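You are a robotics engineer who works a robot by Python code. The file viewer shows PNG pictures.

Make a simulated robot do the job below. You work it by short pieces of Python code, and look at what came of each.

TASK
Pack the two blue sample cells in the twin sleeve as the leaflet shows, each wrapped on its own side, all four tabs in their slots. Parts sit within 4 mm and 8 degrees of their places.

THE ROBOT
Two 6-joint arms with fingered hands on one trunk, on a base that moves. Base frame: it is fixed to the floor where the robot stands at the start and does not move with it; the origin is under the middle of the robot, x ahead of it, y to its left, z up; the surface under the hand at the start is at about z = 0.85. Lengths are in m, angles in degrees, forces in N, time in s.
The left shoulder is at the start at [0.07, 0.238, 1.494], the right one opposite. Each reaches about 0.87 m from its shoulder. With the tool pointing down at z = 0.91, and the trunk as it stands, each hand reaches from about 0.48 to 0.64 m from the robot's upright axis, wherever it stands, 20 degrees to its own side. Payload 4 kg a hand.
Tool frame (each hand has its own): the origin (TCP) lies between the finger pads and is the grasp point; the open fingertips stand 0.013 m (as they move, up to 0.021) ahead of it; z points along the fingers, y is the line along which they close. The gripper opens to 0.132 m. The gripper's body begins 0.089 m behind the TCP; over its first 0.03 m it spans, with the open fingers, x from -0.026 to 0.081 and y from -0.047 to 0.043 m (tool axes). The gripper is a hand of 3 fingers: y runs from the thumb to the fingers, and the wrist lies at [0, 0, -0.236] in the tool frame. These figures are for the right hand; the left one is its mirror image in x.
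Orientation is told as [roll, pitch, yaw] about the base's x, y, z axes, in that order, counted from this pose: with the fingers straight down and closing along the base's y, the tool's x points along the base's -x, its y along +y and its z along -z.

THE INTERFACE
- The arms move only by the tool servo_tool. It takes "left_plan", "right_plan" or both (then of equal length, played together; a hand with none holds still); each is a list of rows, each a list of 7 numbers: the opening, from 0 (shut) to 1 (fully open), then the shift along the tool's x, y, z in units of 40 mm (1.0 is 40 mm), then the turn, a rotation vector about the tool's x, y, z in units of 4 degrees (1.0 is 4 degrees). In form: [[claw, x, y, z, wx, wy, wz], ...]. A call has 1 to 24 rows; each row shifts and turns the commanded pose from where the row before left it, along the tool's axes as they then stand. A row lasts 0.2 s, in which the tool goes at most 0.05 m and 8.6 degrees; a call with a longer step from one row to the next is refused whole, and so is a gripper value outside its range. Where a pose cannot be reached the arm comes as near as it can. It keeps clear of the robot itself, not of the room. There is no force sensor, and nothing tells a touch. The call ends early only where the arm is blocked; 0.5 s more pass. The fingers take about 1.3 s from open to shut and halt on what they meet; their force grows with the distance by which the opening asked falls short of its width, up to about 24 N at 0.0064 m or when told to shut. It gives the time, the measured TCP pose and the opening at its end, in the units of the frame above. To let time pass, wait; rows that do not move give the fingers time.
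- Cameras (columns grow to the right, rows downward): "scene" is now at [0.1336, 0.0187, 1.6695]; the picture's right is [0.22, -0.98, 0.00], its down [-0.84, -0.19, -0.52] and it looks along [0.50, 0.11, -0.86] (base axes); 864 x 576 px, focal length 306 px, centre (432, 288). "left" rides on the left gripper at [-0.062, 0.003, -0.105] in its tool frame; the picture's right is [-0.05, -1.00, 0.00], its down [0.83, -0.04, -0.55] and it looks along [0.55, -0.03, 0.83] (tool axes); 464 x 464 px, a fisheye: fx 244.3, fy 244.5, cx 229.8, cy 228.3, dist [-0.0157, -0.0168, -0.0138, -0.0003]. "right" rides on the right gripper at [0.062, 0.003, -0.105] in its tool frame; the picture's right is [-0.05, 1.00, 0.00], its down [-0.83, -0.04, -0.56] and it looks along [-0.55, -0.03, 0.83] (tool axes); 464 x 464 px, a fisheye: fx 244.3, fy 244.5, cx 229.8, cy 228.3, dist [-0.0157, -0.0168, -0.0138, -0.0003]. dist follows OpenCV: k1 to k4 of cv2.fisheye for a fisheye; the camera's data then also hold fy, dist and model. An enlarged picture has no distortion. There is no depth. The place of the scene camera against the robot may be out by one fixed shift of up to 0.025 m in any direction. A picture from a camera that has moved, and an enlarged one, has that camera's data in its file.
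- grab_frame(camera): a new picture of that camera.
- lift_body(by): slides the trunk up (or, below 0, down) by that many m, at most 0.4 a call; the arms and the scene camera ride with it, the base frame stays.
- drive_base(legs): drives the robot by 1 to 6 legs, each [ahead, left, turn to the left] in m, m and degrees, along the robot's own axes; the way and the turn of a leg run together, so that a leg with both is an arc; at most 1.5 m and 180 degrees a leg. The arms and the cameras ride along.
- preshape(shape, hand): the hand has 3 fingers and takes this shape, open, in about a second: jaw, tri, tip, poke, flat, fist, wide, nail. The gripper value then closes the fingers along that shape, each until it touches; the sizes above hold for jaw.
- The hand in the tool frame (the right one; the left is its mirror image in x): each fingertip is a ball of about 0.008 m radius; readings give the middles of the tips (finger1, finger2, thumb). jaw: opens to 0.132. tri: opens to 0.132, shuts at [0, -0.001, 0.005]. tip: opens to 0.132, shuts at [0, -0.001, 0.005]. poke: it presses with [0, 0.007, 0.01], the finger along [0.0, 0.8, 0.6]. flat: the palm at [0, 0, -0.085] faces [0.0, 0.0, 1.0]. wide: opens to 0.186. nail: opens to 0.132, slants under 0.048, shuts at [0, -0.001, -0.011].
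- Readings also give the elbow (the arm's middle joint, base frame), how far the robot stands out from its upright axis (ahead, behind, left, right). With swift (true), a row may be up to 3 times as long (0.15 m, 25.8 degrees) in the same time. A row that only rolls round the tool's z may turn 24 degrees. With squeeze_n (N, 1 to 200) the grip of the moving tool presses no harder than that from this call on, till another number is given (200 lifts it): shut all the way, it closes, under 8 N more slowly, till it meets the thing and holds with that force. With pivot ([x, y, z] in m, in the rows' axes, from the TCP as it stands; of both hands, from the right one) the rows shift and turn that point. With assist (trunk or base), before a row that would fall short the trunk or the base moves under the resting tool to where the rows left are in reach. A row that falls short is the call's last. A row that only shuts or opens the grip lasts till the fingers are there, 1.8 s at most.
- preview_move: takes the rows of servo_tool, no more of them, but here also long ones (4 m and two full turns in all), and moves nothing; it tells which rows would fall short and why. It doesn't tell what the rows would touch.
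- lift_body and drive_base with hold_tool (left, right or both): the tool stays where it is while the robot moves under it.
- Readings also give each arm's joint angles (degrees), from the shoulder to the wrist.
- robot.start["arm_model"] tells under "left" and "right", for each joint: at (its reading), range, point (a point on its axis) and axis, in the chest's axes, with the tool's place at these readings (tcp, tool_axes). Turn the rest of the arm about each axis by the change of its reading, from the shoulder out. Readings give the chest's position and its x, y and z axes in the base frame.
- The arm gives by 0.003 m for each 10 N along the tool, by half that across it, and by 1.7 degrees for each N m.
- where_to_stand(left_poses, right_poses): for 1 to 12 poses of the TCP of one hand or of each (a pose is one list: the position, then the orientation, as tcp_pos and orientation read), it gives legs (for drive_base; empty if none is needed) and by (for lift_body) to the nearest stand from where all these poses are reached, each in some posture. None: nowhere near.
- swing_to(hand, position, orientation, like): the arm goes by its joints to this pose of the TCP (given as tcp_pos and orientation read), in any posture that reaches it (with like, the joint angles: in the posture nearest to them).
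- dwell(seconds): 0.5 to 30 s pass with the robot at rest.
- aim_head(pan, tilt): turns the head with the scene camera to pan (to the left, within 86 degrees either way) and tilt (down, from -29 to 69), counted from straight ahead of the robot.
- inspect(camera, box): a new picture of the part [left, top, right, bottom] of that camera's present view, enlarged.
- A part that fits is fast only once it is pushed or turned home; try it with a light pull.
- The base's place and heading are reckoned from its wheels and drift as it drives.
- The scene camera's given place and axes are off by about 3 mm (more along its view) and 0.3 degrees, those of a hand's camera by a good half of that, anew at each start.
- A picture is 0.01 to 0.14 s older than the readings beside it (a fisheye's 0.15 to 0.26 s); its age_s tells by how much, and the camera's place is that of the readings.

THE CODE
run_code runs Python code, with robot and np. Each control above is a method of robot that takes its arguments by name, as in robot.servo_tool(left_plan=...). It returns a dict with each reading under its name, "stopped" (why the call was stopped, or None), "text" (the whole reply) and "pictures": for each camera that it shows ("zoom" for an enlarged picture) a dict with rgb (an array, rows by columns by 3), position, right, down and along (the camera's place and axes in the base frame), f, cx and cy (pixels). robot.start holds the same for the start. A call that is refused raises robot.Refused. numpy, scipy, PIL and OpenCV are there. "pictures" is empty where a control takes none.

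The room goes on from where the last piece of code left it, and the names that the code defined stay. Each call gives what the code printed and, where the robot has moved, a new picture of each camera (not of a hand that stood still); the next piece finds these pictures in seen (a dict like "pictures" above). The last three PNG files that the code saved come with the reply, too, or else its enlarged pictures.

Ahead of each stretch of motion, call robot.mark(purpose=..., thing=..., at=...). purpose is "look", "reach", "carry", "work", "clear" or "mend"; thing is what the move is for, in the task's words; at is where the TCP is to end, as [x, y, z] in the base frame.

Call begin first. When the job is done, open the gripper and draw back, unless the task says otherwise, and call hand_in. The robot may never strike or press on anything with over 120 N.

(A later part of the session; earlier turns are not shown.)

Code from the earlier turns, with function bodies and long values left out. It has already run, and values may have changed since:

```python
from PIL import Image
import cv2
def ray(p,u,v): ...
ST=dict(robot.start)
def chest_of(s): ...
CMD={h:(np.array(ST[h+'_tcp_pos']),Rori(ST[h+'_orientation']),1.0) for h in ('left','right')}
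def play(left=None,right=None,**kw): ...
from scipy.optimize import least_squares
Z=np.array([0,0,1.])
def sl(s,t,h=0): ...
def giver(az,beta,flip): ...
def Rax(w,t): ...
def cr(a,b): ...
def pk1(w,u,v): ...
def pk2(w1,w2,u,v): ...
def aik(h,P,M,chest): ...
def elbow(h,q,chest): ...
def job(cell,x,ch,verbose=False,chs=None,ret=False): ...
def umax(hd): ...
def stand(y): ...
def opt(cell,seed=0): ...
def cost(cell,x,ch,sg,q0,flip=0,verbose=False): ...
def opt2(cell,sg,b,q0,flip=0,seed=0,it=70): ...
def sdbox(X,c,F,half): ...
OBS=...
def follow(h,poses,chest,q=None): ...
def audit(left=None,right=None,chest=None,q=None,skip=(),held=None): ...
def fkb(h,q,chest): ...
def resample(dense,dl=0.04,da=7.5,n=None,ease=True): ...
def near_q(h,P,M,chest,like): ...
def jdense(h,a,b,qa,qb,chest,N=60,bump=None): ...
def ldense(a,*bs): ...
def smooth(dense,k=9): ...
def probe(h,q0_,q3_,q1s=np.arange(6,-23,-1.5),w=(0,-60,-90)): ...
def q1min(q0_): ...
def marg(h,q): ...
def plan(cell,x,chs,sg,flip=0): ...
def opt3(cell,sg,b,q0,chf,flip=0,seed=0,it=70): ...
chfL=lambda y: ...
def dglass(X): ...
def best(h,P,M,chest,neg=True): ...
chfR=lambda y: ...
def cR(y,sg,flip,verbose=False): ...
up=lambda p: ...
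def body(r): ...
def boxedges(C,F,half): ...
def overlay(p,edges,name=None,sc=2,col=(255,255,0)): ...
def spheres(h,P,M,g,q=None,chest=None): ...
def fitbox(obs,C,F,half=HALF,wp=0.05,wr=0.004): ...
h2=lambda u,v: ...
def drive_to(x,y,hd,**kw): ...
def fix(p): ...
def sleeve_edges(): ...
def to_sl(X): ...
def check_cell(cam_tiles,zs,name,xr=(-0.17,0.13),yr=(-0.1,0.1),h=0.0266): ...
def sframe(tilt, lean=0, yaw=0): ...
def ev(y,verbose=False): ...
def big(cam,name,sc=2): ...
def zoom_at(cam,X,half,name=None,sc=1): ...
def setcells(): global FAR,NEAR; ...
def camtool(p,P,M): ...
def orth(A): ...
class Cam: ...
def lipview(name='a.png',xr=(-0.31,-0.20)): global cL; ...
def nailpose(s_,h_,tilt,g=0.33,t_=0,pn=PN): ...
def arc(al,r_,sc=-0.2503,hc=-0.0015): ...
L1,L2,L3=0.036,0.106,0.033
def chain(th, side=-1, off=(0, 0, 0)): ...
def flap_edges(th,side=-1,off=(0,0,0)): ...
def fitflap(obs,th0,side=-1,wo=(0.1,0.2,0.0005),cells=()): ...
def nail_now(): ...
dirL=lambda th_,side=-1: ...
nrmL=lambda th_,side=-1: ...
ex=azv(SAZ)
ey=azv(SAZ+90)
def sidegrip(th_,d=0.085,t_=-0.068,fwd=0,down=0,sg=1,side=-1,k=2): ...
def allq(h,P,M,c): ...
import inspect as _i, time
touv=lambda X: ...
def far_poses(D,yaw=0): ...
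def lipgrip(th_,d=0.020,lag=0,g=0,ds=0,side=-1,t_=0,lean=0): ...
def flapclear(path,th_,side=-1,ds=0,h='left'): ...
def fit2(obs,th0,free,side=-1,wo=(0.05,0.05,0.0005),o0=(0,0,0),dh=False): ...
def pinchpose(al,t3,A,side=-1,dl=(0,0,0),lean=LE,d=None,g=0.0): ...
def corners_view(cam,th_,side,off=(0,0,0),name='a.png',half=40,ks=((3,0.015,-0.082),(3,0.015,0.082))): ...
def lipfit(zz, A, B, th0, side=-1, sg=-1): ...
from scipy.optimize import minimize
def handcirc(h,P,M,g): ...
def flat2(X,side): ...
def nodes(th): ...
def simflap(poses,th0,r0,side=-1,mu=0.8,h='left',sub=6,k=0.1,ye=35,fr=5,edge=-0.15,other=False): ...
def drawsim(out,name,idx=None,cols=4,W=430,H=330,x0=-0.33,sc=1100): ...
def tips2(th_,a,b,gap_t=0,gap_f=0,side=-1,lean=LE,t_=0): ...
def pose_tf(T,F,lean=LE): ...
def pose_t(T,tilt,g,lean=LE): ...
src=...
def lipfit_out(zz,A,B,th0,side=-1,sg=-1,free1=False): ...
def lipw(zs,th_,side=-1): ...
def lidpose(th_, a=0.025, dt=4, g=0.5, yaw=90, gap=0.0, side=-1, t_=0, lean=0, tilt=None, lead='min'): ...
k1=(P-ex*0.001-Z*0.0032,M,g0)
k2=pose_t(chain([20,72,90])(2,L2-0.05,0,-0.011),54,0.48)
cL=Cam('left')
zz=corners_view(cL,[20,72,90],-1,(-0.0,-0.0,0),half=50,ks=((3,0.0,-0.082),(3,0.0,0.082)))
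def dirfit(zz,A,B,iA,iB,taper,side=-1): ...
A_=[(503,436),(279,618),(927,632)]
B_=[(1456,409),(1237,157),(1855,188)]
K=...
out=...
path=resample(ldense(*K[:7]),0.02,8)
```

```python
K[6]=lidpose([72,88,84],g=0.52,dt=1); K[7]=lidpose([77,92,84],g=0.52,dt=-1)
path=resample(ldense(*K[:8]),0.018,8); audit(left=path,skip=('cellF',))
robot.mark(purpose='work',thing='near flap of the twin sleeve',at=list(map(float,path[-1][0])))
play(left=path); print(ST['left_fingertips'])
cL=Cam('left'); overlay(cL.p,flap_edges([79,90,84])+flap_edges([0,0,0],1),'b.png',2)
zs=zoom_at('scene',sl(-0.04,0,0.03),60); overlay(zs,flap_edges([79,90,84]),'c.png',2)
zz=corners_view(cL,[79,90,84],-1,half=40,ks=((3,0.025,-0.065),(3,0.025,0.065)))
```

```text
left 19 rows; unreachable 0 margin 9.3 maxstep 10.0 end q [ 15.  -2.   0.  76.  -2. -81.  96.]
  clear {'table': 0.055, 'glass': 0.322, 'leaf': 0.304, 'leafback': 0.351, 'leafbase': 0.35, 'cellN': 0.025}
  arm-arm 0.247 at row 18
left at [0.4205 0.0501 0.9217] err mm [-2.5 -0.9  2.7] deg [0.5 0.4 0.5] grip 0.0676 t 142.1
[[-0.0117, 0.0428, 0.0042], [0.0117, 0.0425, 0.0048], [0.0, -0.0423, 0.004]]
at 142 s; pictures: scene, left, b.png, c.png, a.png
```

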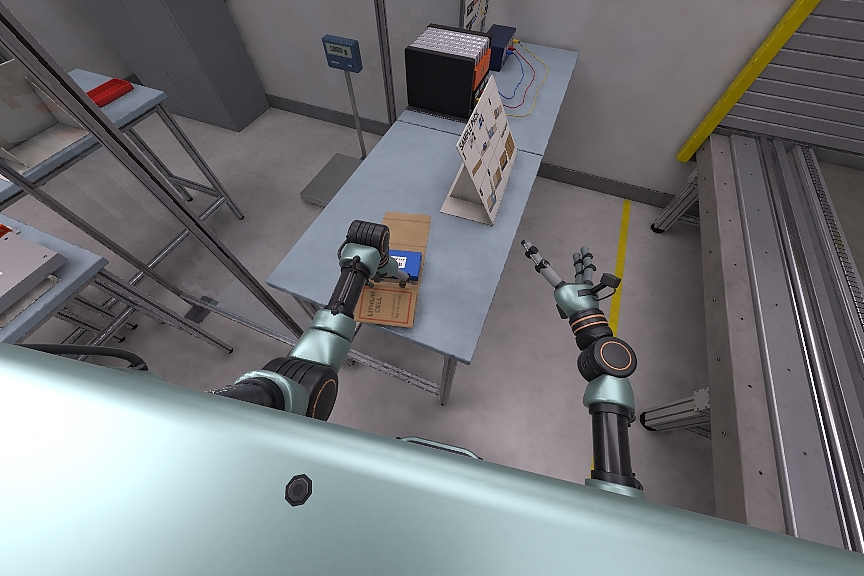

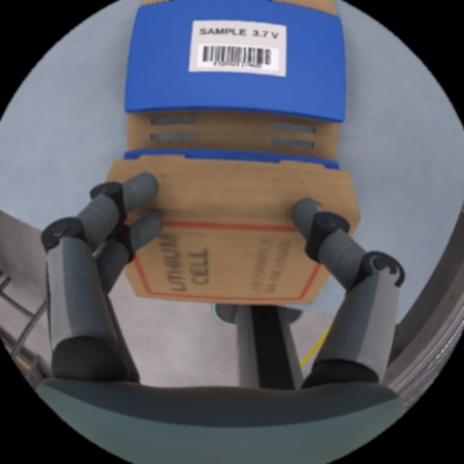

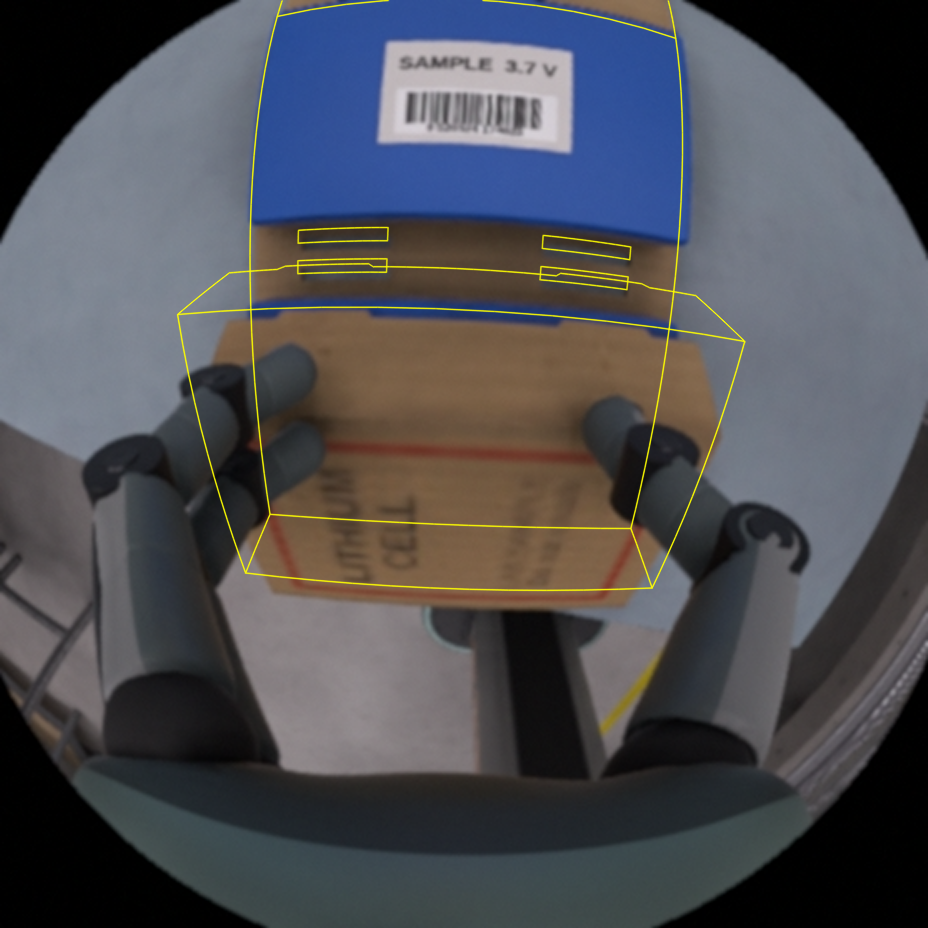

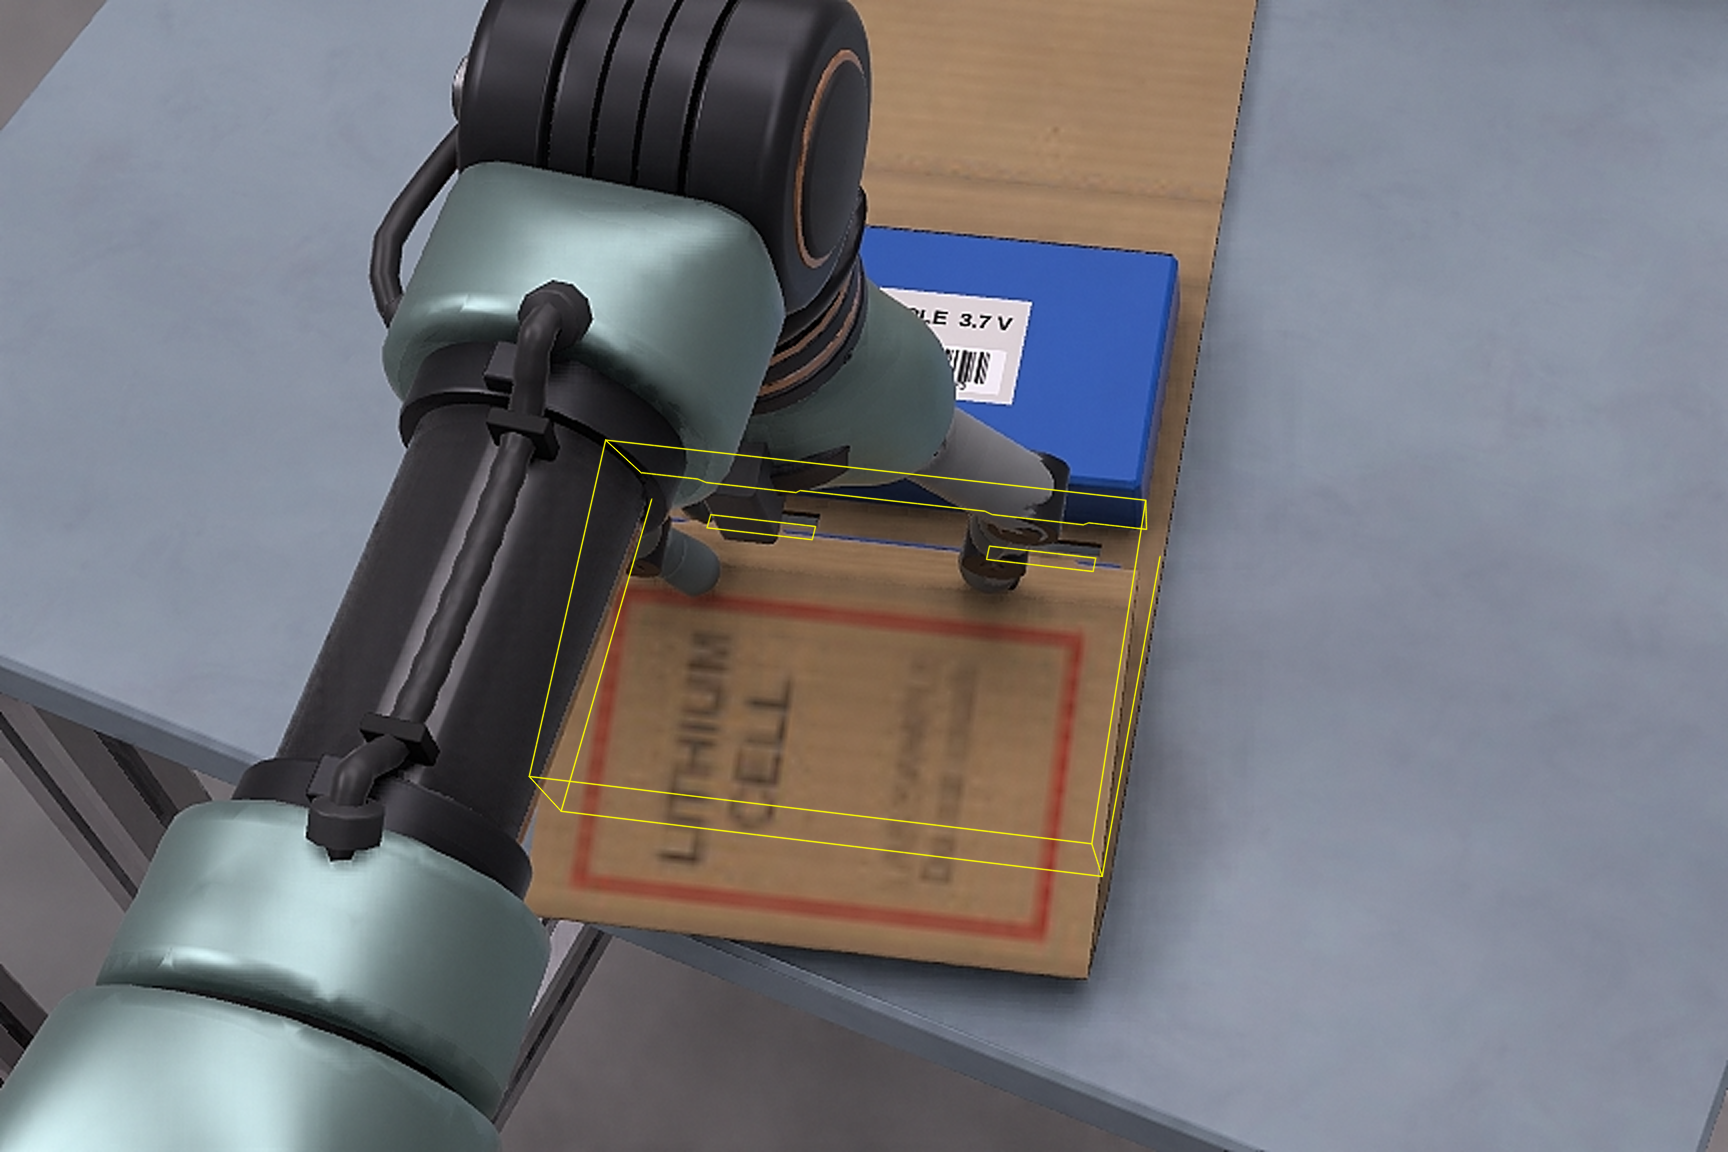

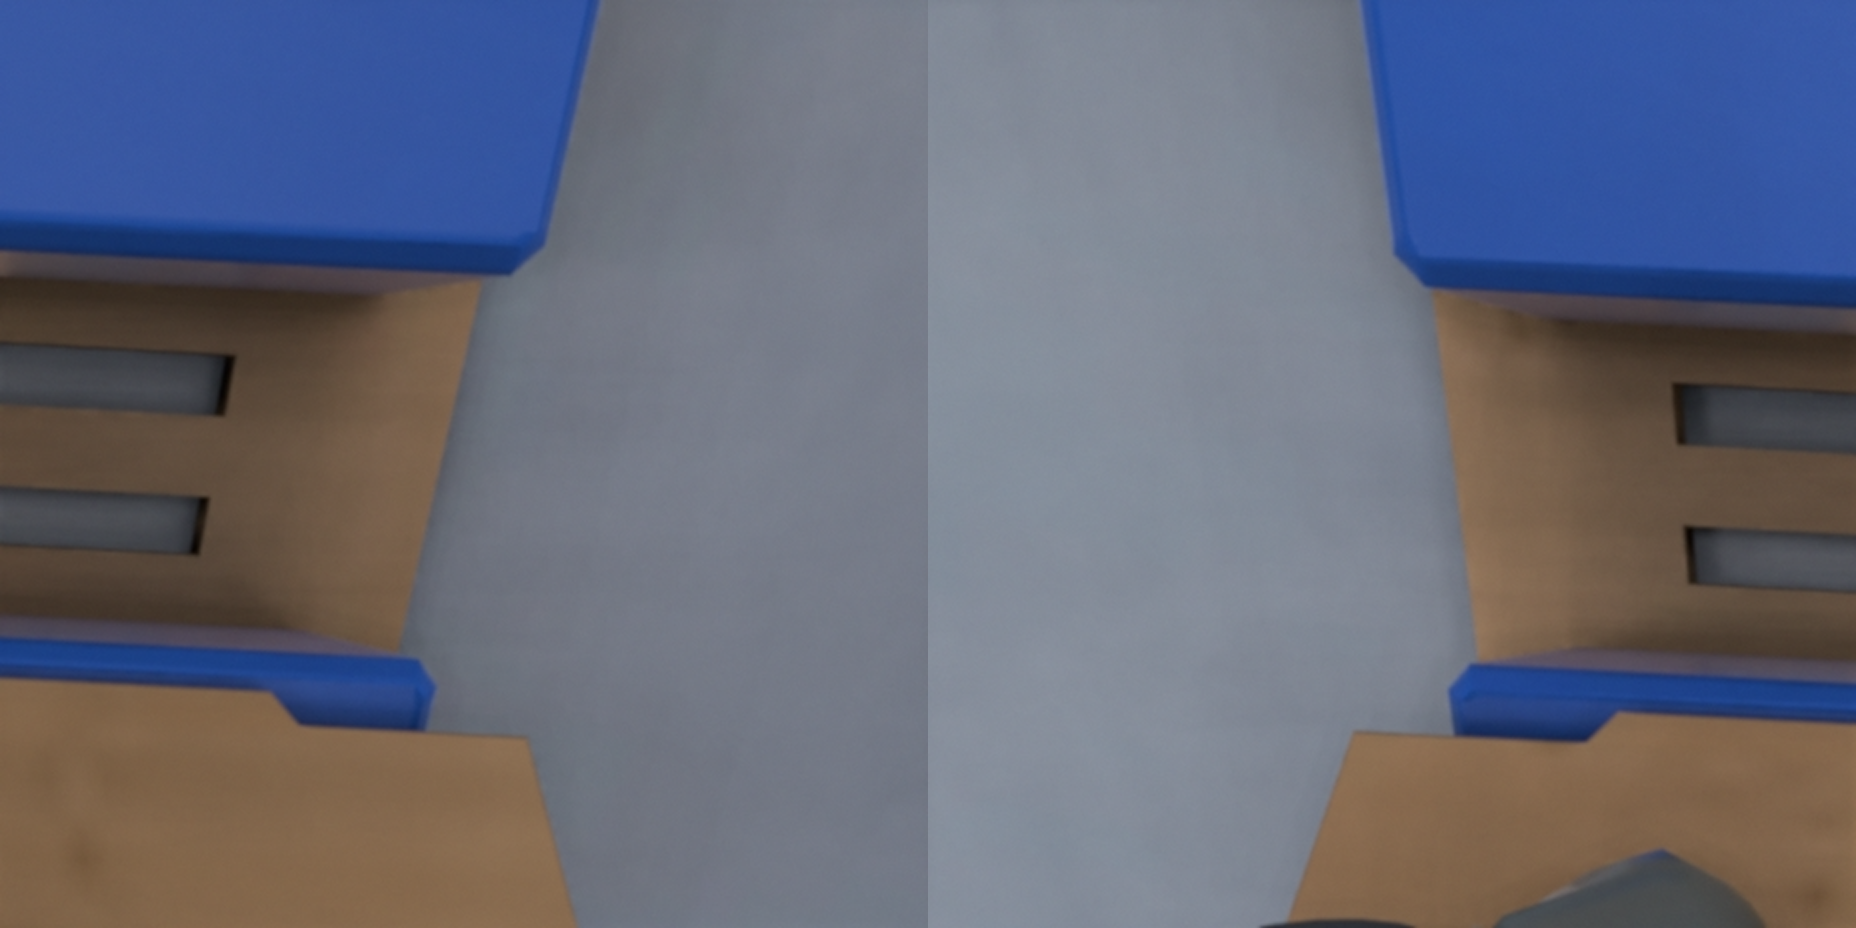

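```python
z1=cL.zoom([300,140,400,320]) if False else None
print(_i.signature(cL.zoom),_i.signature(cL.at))
fA=chain([30,130,70]); zA=cL.at(fA(2,0.07,-0.07),70); zB=cL.at(fA(2,0.07,0.07),70)
Image.fromarray(np.hstack([cv2.resize(z_['rgb'],None,fx=2,fy=2,interpolation=cv2.INTER_CUBIC) for z_ in (zA,zB)])).save('a.png')
z2=zoom_at('scene',sl(-0.08,-0.08,0.02),32,'b.png',2)
cR=Cam('right'); z3=cR.at(sl(-0.07,-0.08,0.02),45); Image.fromarray(cv2.resize(z3['rgb'],None,fx=2,fy=2,interpolation=cv2.INTER_CUBIC)).save('c.png')
```

```text
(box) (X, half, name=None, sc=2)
at 142 s; pictures: a.png, b.png, c.png
```

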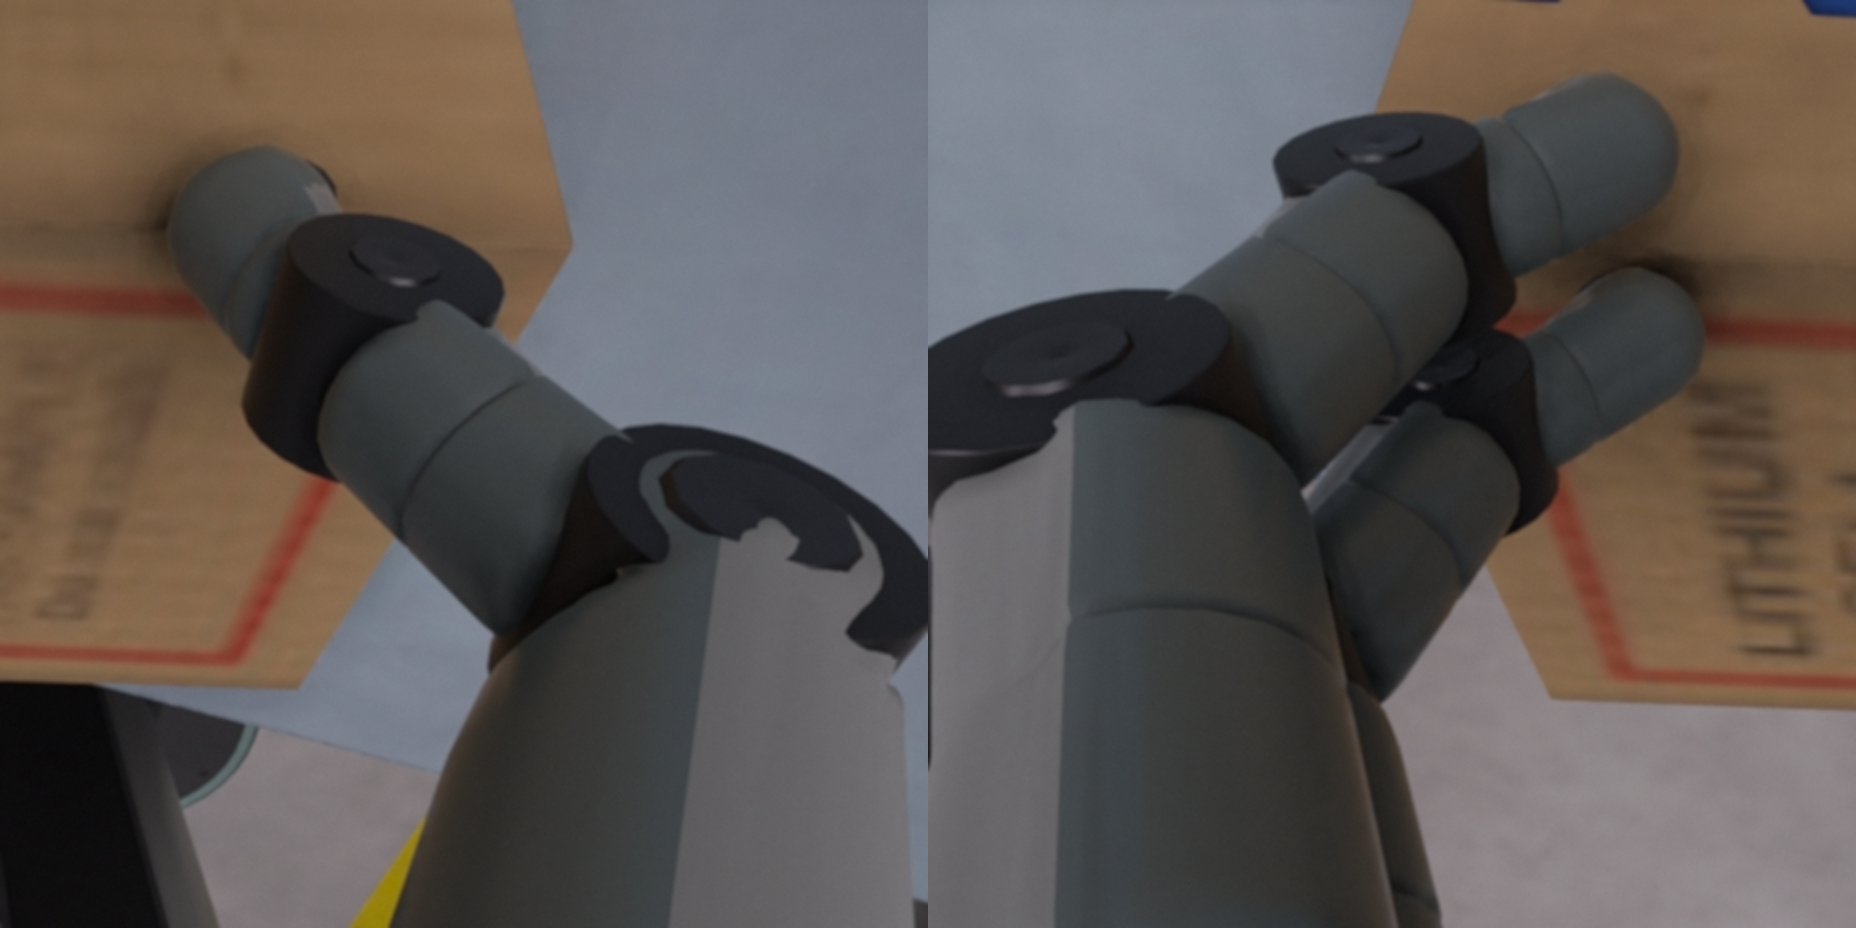

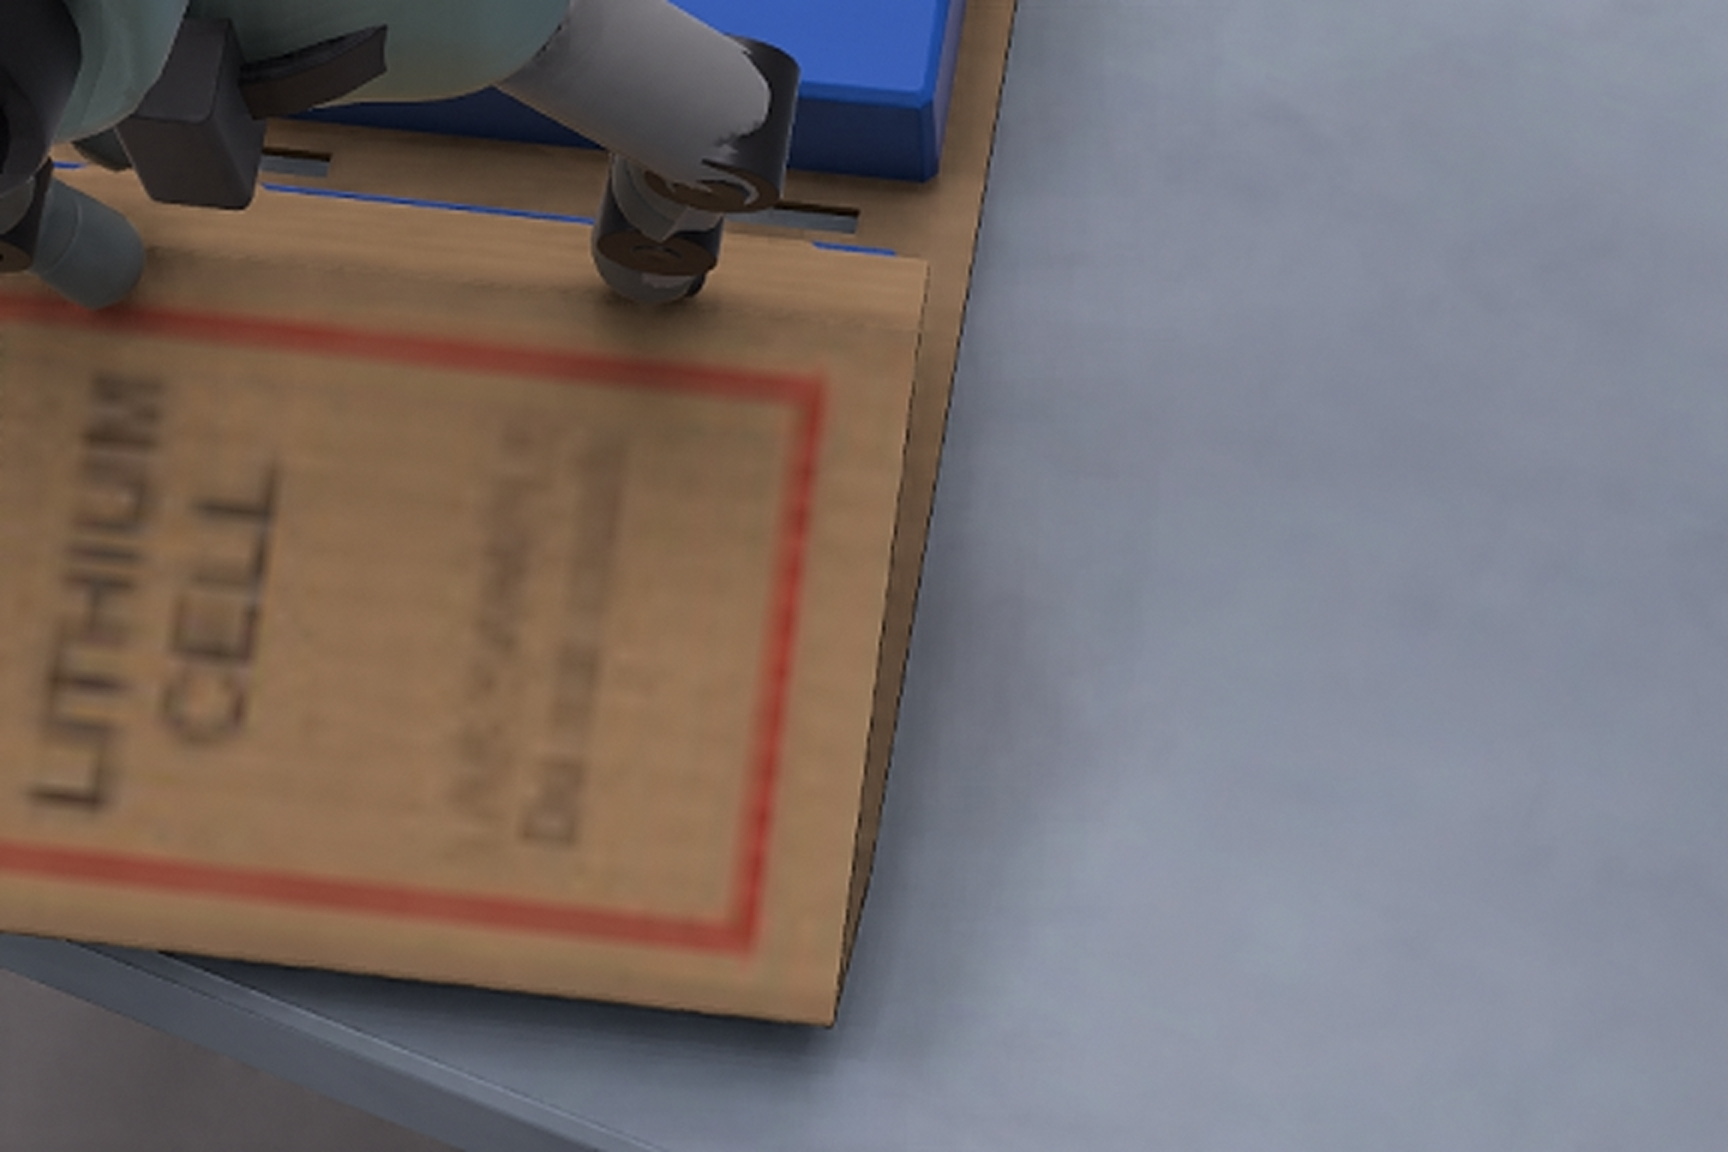

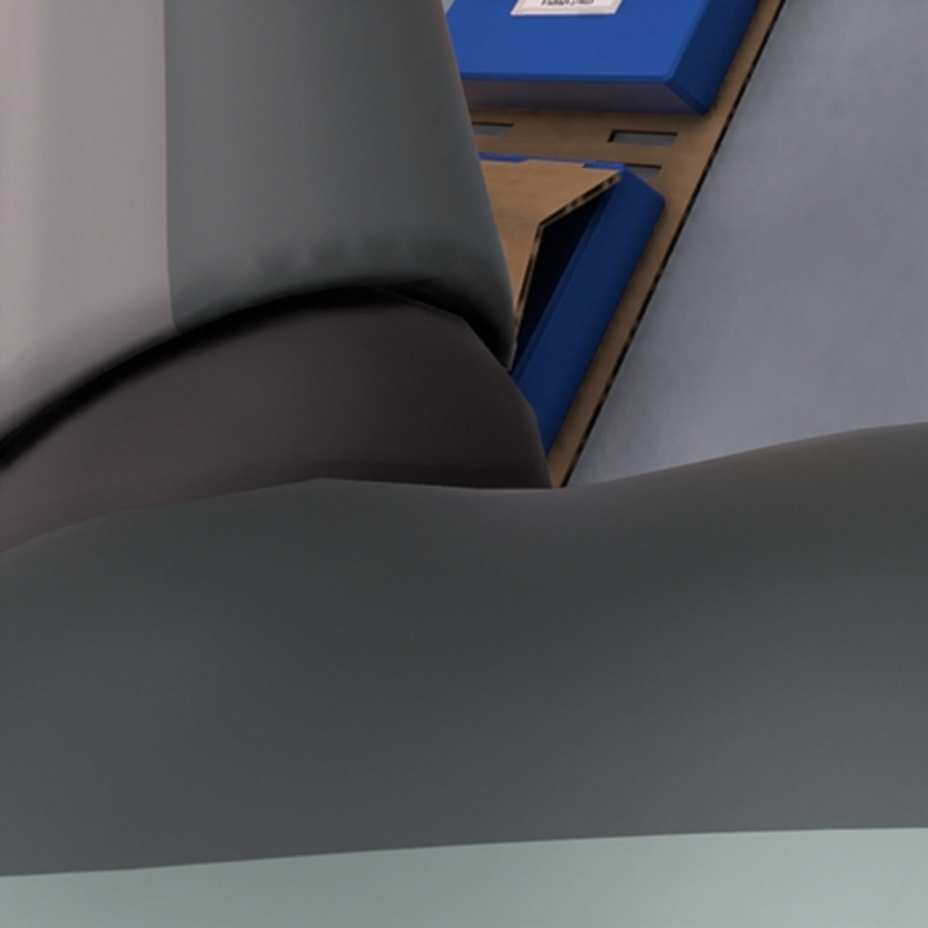

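```python
def outer_pt(g,k,t_):
    # outer point of crease k (2 or 3), or lip corner (4)
    if k==4: return g(3,L3,t_*0.0795,-0.003)
    Lp=(None,L1,L2)[k-1]; c=g(k,0,t_*0.082); b=g(k,0,t_*0.082,-1)+g(k-1,Lp,t_*0.082,-1)-2*c; return c+b*0.003/np.linalg.norm(b)
def fit3(obs,th0,side=-1,wo=(0.1,0.1,1e-4,0.1),w0=1e-7):
    def f(x):
        g=chain(x[:3],side,x[3:6]); out=[]
        for p,px,k,t_ in obs:
            X=outer_pt(g,k,t_) if np.isscalar(k) else g(*k)
            out+=list(np.cross(X+Z*x[6]-np.array(p['position']),ray(p,*px)))
        return np.r_[out,x[3:]*np.array(wo),(x[:3]-th0)*w0]
    s=least_squares(f,np.r_[th0,0,0,0,0],x_scale=[1,1,1,0.001,0.001,1,0.001]); r_=f(s.x)[:3*len(obs)].reshape(-1,3)
    print('angles',s.x[:3].round(1),'off',(s.x[[3,4,6]]*1000).round(1),s.x[5].round(1),'res',(np.linalg.norm(r_,axis=1)*1000).round(1)); return s.x
hb=lambda u,v:h2(u-928,v)
obs=[(zz[0],h2(527,738),4,-1),(zz[1],hb(1354,731),4,1),(zA,h2(573,246),3,-1),(zA,h2(297,688),2,-1),(zB,hb(1551,698),2,1),
 (zz[0],h2(209,498),(0,0.0034,-0.062),0),(zz[0],h2(199,555),(0,0.0084,-0.062),0),(zz[0],h2(235,355),(0,-0.0084,-0.062),0),(zz[1],hb(1685,526),(0,0.0034,0.062),0),(zz[1],hb(1689,583),(0,0.0084,0.062),0),(zz[1],hb(1673,383),(0,-0.0084,0.062),0)]
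xf=fit3(obs,np.array([30,130,70.]))
g=chain(xf[:3],-1,xf[3:6]); print('apex',to_sl(g(3,0,0)),'tab tip inner',to_sl(g(3,0.036,0)),'crease2',to_sl(g(2,0,0)))
P,M,_=CMD['left']; print([to_sl(P+M@np.array(t_)).round(1) for t_ in ST['left_fingertips']])
overlay(cL.p,[(a+Z*xf[6],b+Z*xf[6]) for a,b in flap_edges(xf[:3],-1,xf[3:6])],'b.png',2);
```

```text
angles [ 28.2 131.7  64.6] off [-2.9 -1.4 -3.7] -0.1 res [0.1 0.1 0.3 1.7 1.9 0.8 0.8 0.7 0.7 0.7 0.8]
apex [-47.6049  -1.3049  53.3804] tab tip inner [-21.9493  -1.3386  28.1259] crease2 [-147.1693   -1.174    17.0085]
[array([-31.8,  42.8,  63.8]), array([-54.8,  42.5,  59.2]), array([-43.4, -42.3,  62. ])]
at 142 s; pictures: b.png
```

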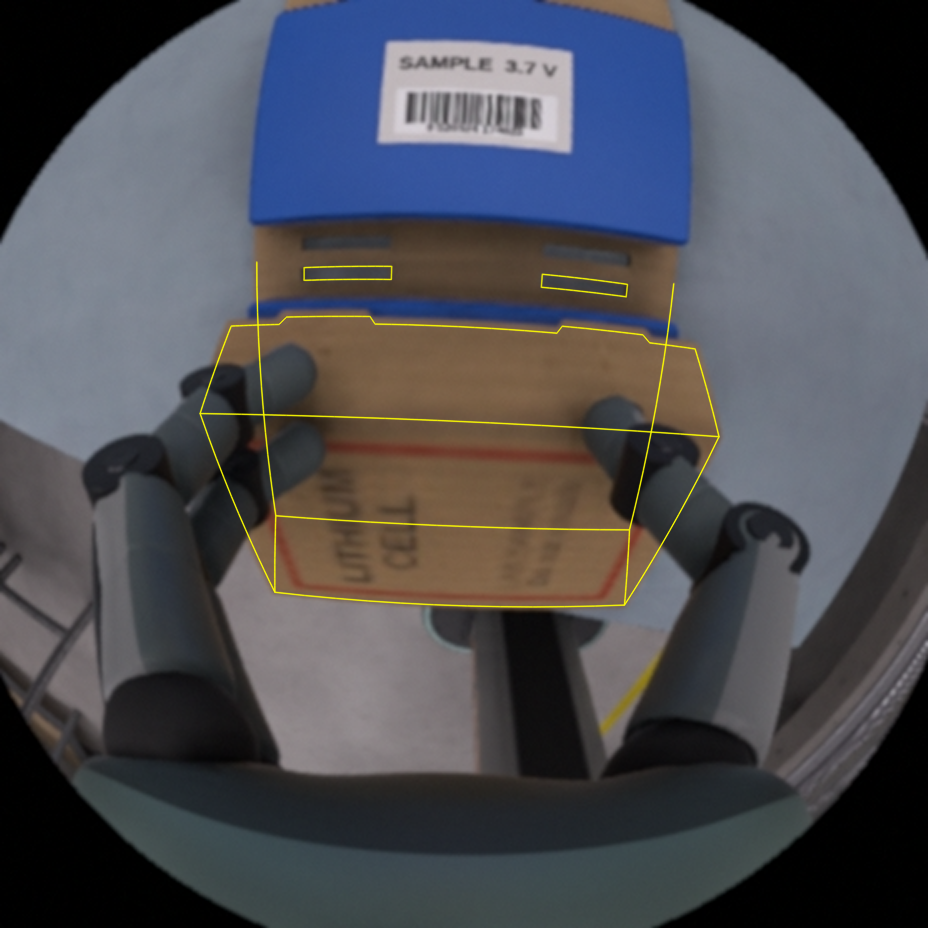

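```python
ch=chest_of(ST); qR=np.array(ST['right_joint angles']); print(qR,'cam',to_sl(cR.pos))
def cam_of(h,P,M):
    sx=1 if h=='right' else -1; return P+M@np.array([0.062*sx,0.003,-0.105])
def viewcost(h,q,ch,targets,s_pref=(-0.005,0.04),g=1.0):
    P,M=fkb(h,q,ch); c=cam_of(h,P,M); sx=1 if h=='right' else -1; ax=M@np.array([-0.55*sx,-0.03,0.83]); X,r=handcirc(h,P,M,g); X,r=X[:-1],r[:-1]; cost=0
    for T in targets:
        d=T-c; L=np.linalg.norm(d); d/=L; off=np.degrees(np.arccos(d@ax/np.linalg.norm(ax))); cost+=max(0,off-42)*0.3
        rel=X-c; al=rel@d; pd=np.linalg.norm(rel-np.outer(al,d),axis=1)-r-0.006; cost+=np.maximum(0,-pd[al>0.01]).sum()*200
    s_,t_,h_=to_sl(c)/1000; cost+=max(0,s_pref[0]-s_,s_-s_pref[1])*100+abs(t_)*5+max(0,np.degrees(np.arctan2(h_,abs(t_)-0.06))-35)*0.1
    cost+=max(0,10-marg(h,q))*0.5+max(0,q[5]+15)*0.2
    S,rr=spheres(h,P,M,g,q,ch); cost+=sum(max(0,0.04-(sdbox(S,*OBS[k])-rr).min())*200 for k in ('table','leaf','leafback','leafbase','glass'))
    return cost
tg=[sl(-0.006,-0.06,0),sl(-0.12,-0.082,0.02),sl(0,-0.082,0.08),sl(-0.15,-0.082,0.01)]
fo=lambda x:viewcost('right',np.r_[x[:2],0,x[2:]],ch,tg)+np.abs(x-np.delete(qR,2)).sum()*0.006
bst=min((minimize(fo,np.delete(qR,2)+np.random.RandomState(i).randn(6)*15+np.array([20,0,-30,0,-20,0]),method='Nelder-Mead',options={'maxiter':1500}) for i in range(6)),key=lambda r:r.fun)
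qV=np.r_[bst.x[:2],0,bst.x[2:]]; PV,MV=fkb('right',qV,ch); print(bst.fun,qV.round(),to_sl(cam_of('right',PV,MV)),to_sl(PV),marg('right',qV))
```

```text
[-13.4  -0.1   0.  104.5  88.9 -21.   24.1] cam [-147.5648 -438.2947  334.85  ]
2.6424365769296916 [ 16.  -6.   0.  57.  80. -42.  51.] [  -5.     -362.2685  200.9664] [  28.1811 -259.0795  145.0285] 10.932833479132155
at 142 s; pictures: none, as the robot has not moved
```

```python
src=_i.getsource(simflap) if False else src
src2=src.replace("k=0.1,ye=35,fr=5","k=(0.16,0.1,0.1),ye=26,fr=1").replace("ye=np.radians(ye); fr=np.radians(fr)*k","k=np.array(k); ye=np.radians(ye); fr=np.radians(fr)*0.1")
src2=src2.replace("e=np.abs(t_-r); En=np.where(e<ye,0.5*k*e**2,k*ye*(e-ye/2)).sum()","tb=np.clip(t_,r/0.85-ye,r/0.85+ye); En=(k*(0.5*(tb-r)**2+(tb-r)*(t_-tb)+0.075*(t_-tb)**2)).sum()")
src2=src2.replace("r=np.clip(r,th-ye,th+ye)","r=np.clip(r,0.85*(th-ye),0.85*(th+ye))"); exec(src2)
def pose_f(F,tilt,yaw,g):
    M=sframe(tilt,0,yaw); return (F-M@np.array([0,g*0.066+0.008,0.005]),M,g)
def Tw(th_,d=0.03,t_=0,gap=0,side=-1): return chain(th_,side)(1,d,t_,-0.011-gap)
def Ft(th_,a,t_=0,gap=0,side=-1): return chain(th_,side)(2,L2-a,t_,-0.011-gap)
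def Fl(th_,b,t_=0,gap=0,side=-1): return chain(th_,side)(3,b,t_,-0.011-gap)
tt=0.04; dS=-ex*0.002-Z*0.002
def sh(p,d=None): return (p[0]+(dS if d is None else d),p[1],p[2])
th0=[27,130,70]
K=[CMD['left'],sh(pose_f(Ft(th0,0.012,tt),10,60,0.62)),sh(pose_f(Ft(th0,0.012,tt),13,30,0.74)),sh(pose_f(Ft(th0,0.012,tt),19,0,0.84))]
K+=[sh(pose_tf(sl(-0.166,tt,0.014),Ft(th0,0.012,tt),0)),sh(pose_tf(sl(-0.156,tt,0.009),Ft([27,128,77],0.012,tt),0))]
for th_,a,gp in (([34,118,77],0.010,0),([45,103,77],0.004,0),([56,90,77],-0.010,0.004)): K.append(sh(pose_tf(Tw(th_,0.031,tt),Ft(th_,a,tt,gp),0)))
K.append(sh(pose_tf(Tw([58,89,77],0.031,tt),Fl([58,89,77],0.012,tt,0.008),0)))
for th_ in ([60,88,77],[62,84,90],[80,62,95],[100,40,95],[90,55,95],[76,80,85]): K.append(sh(pose_tf(Tw(th_,0.031,tt),Fl(th_,0.024,tt,0.002 if th_[2]==77 else 0),0)))
print([(round(np.degrees(np.arcsin(p[1][:,2]@ex))),round(p[2],2)) for p in K])
for mu in (0.5,1.2):
    out=simflap(K,[28,131,65],[2,90,77],mu=mu); print(mu,[tuple(o[0].round().astype(int).tolist()) for o in out],out[-1][1].round())
drawsim(out,'a.png')
path=resample(ldense(*K),0.02,8); audit(left=path,skip=('cellF',))
```

```text
[(10, np.float64(0.52)), (10, 0.62), (13, 0.74), (19, 0.84), (25, 0.75), (32, 0.7), (39, 0.68), (41, 0.74), (43, 0.85), (32, 0.93), (25, 0.91), (25, 0.86), (27, 0.86), (27, 0.86), (23, 0.86), (15, 0.88)]
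0.5 [(23, 137, 66), (15, 141, 75), (16, 139, 77), (16, 138, 77), (17, 138, 77), (16, 137, 77), (29, 123, 77), (39, 109, 77), (51, 104, 77), (55, 104, 77), (58, 104, 77), (59, 104, 77), (75, 104, 77), (95, 88, 77), (85, 98, 77), (73, 100, 77)] [59. 97. 77.]
1.2 [(24, 136, 66), (4, 148, 77), (12, 142, 76), (13, 141, 77), (13, 141, 77), (13, 139, 77), (29, 123, 77), (39, 109, 77), (51, 108, 77), (56, 108, 77), (58, 108, 77), (59, 108, 77), (75, 106, 77), (95, 88, 77), (85, 98, 77), (73, 100, 77)] [59. 97. 77.]
left 21 rows; unreachable 0 margin 20.2 maxstep 11.0 end q [  6.   4.   0.  83.   3. -74.   5.]
  clear {'table': 0.005, 'glass': 0.298, 'leaf': 0.307, 'leafback': 0.356, 'leafbase': 0.339, 'cellN': 0.009}
  arm-arm 0.247 at row 0
at 142 s; pictures: a.png
```

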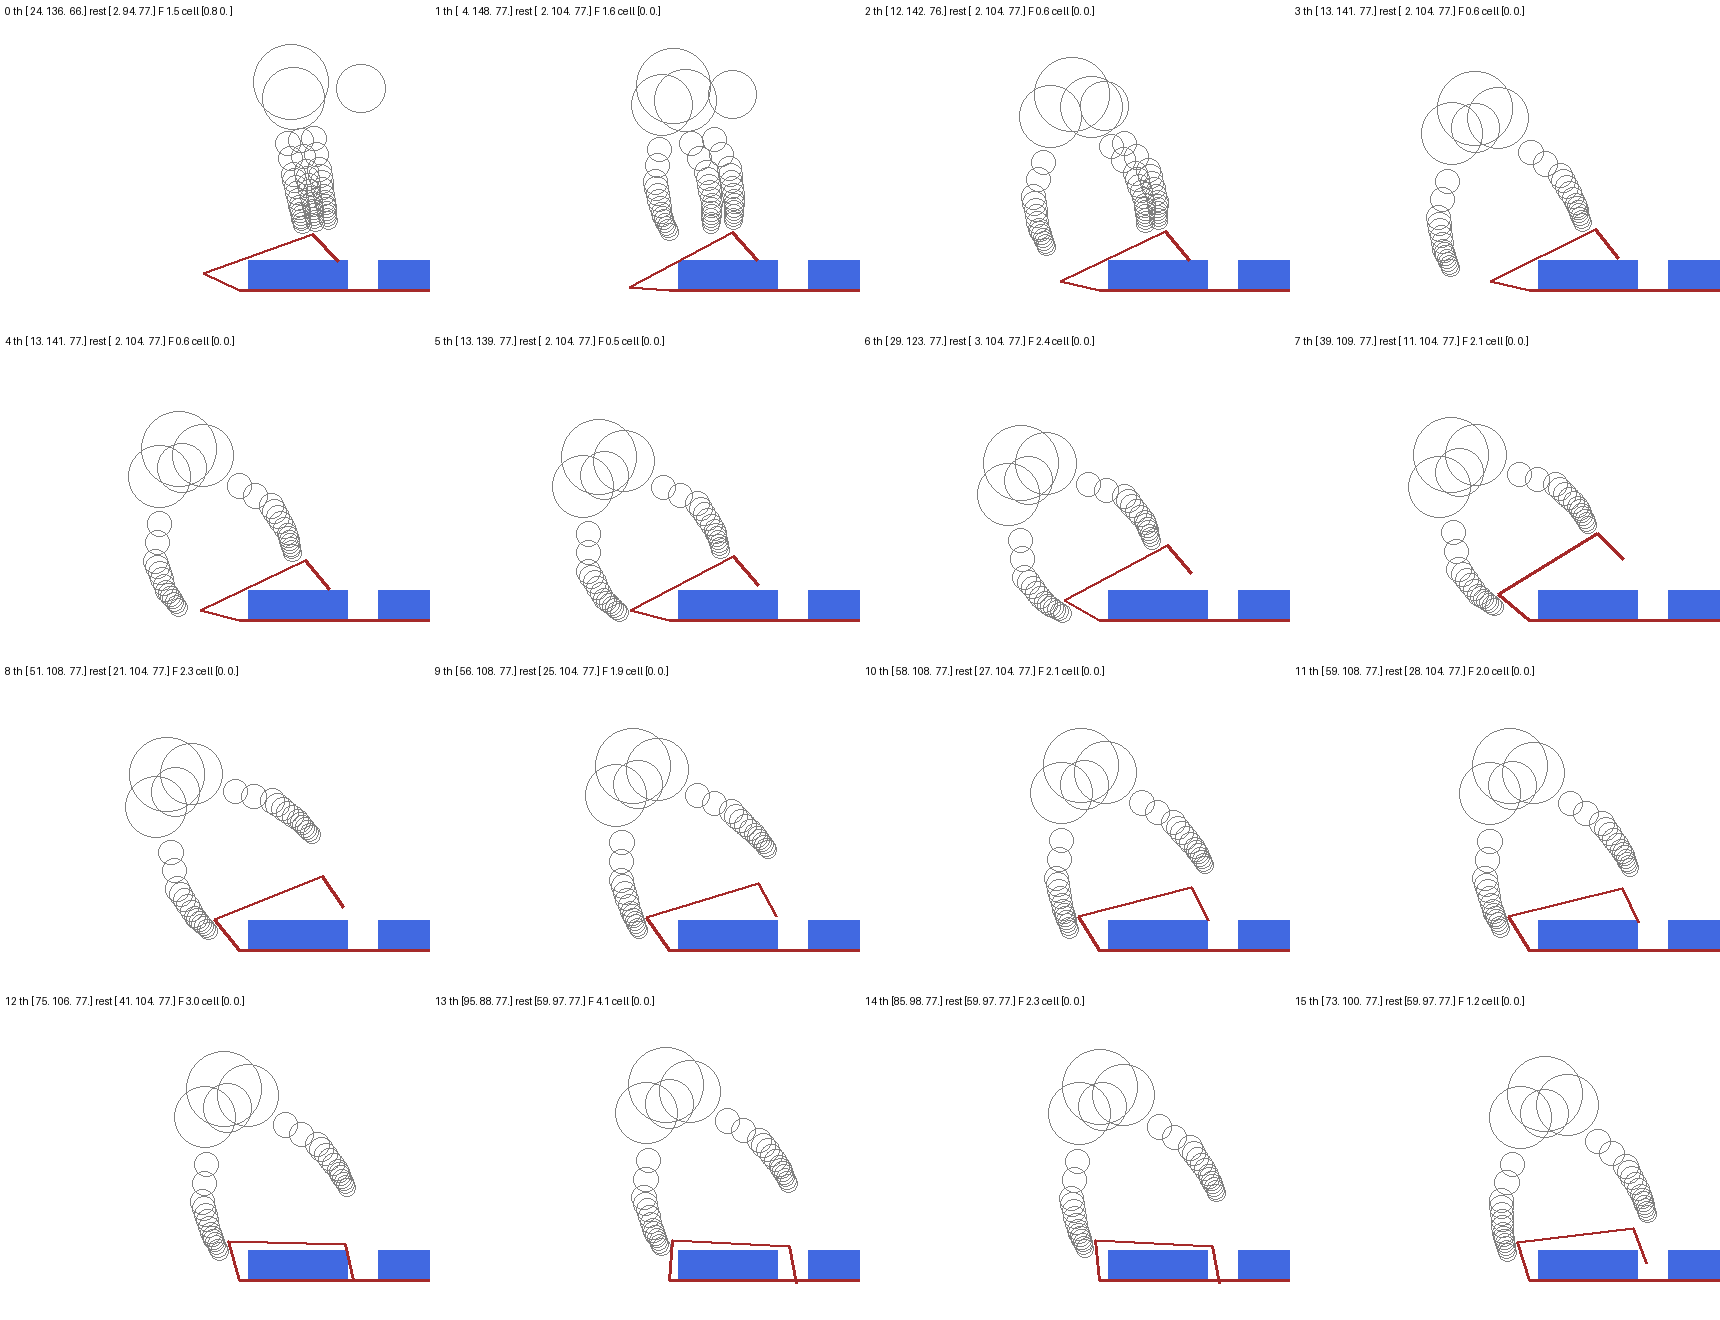

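```python
P,M,g0=CMD['left']; B0=P+M@np.array([0.012,g0*0.066+0.008,0.005]); print(to_sl(B0))
def pose_b(B,tilt,yaw,g):
    M=sframe(tilt,0,yaw); return (B-M@np.array([0.012,g*0.066+0.008,0.005]),M,g)
tt=to_sl(B0)[1]/1000-0.012; F0=B0-ey*0.012; dS=-ex*0.002-Z*0.003
K=[CMD['left'],pose_b(B0+Z*0.001,15,60,0.62),pose_b(B0+Z*0.001,18,30,0.76),pose_b(B0+Z*0.001,19,0,0.88)]
K+=[pose_tf(sl(-0.168,tt,0.012),F0+Z*0.001,0),pose_tf(sl(-0.158,tt,0.006),F0+Z*0.001,0)]
for th_,a,gp in (([36,119,77],0.008,0),([46,104,77],0.004,0.001),([55,92,77],-0.006,0.005)): K.append(sh(pose_tf(Tw(th_,0.032,tt),Ft(th_,a,tt,gp),0)))
print([(round(np.degrees(np.arcsin(p[1][:,2]@ex))),round(p[2],2)) for p in K])
for mu in (0.5,1.2):
    out=simflap([sh(p,-dS) for p in K],[28,131,65],[2,90,77],mu=mu,k=(0.13,0.1,0.1)); print(mu,[tuple(o[0].round().astype(int).tolist()) for o in out],out[-1][1].round())
drawsim(out,'a.png')
pathL=resample(ldense(*K[:4]),0.03,8.3)+resample(ldense(*K[3:6]),0.008,5,n=4)
pathR=resample(jdense('right',CMD['right'],(PV,MV,1.0),qR,qV,ch),0.03,6,n=len(pathL))
audit(left=pathL,right=pathR,skip=('cellF',)); print(len(pathL))
```

```text
[-55.0332  42.32    58.9451]
[(10, np.float64(0.52)), (15, 0.62), (18, 0.76), (19, 0.88), (23, 0.81), (28, 0.76), (36, 0.69), (39, 0.74), (42, 0.82)]
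0.5 [(28, 132, 73), (22, 136, 75), (23, 135, 75), (22, 136, 74), (22, 136, 73), (22, 136, 73), (36, 119, 77), (45, 104, 77), (54, 100, 77)] [24. 96. 77.]
1.2 [(28, 132, 73), (22, 136, 75), (22, 136, 75), (22, 136, 74), (22, 136, 73), (22, 136, 73), (36, 119, 77), (45, 104, 77), (54, 100, 77)] [24. 96. 77.]
left 16 rows; unreachable 0 margin 18.4 maxstep 8.0 end q [ -9.   1.   0.  94.  -1. -58.   6.]
  clear {'table': 0.007, 'glass': 0.323, 'leaf': 0.306, 'leafback': 0.354, 'leafbase': 0.353, 'cellN': 0.011}
right 16 rows; unreachable 0 margin 11.0 maxstep 3.0 end q [ 16.  -6.   0.  57.  80. -42.  51.]
  clear {'table': 0.073, 'glass': 0.575, 'leaf': 0.2, 'leafback': 0.263, 'leafbase': 0.211, 'cellN': 0.219}
  arm-arm 0.219 at row 7
16
at 142 s; pictures: a.png
```

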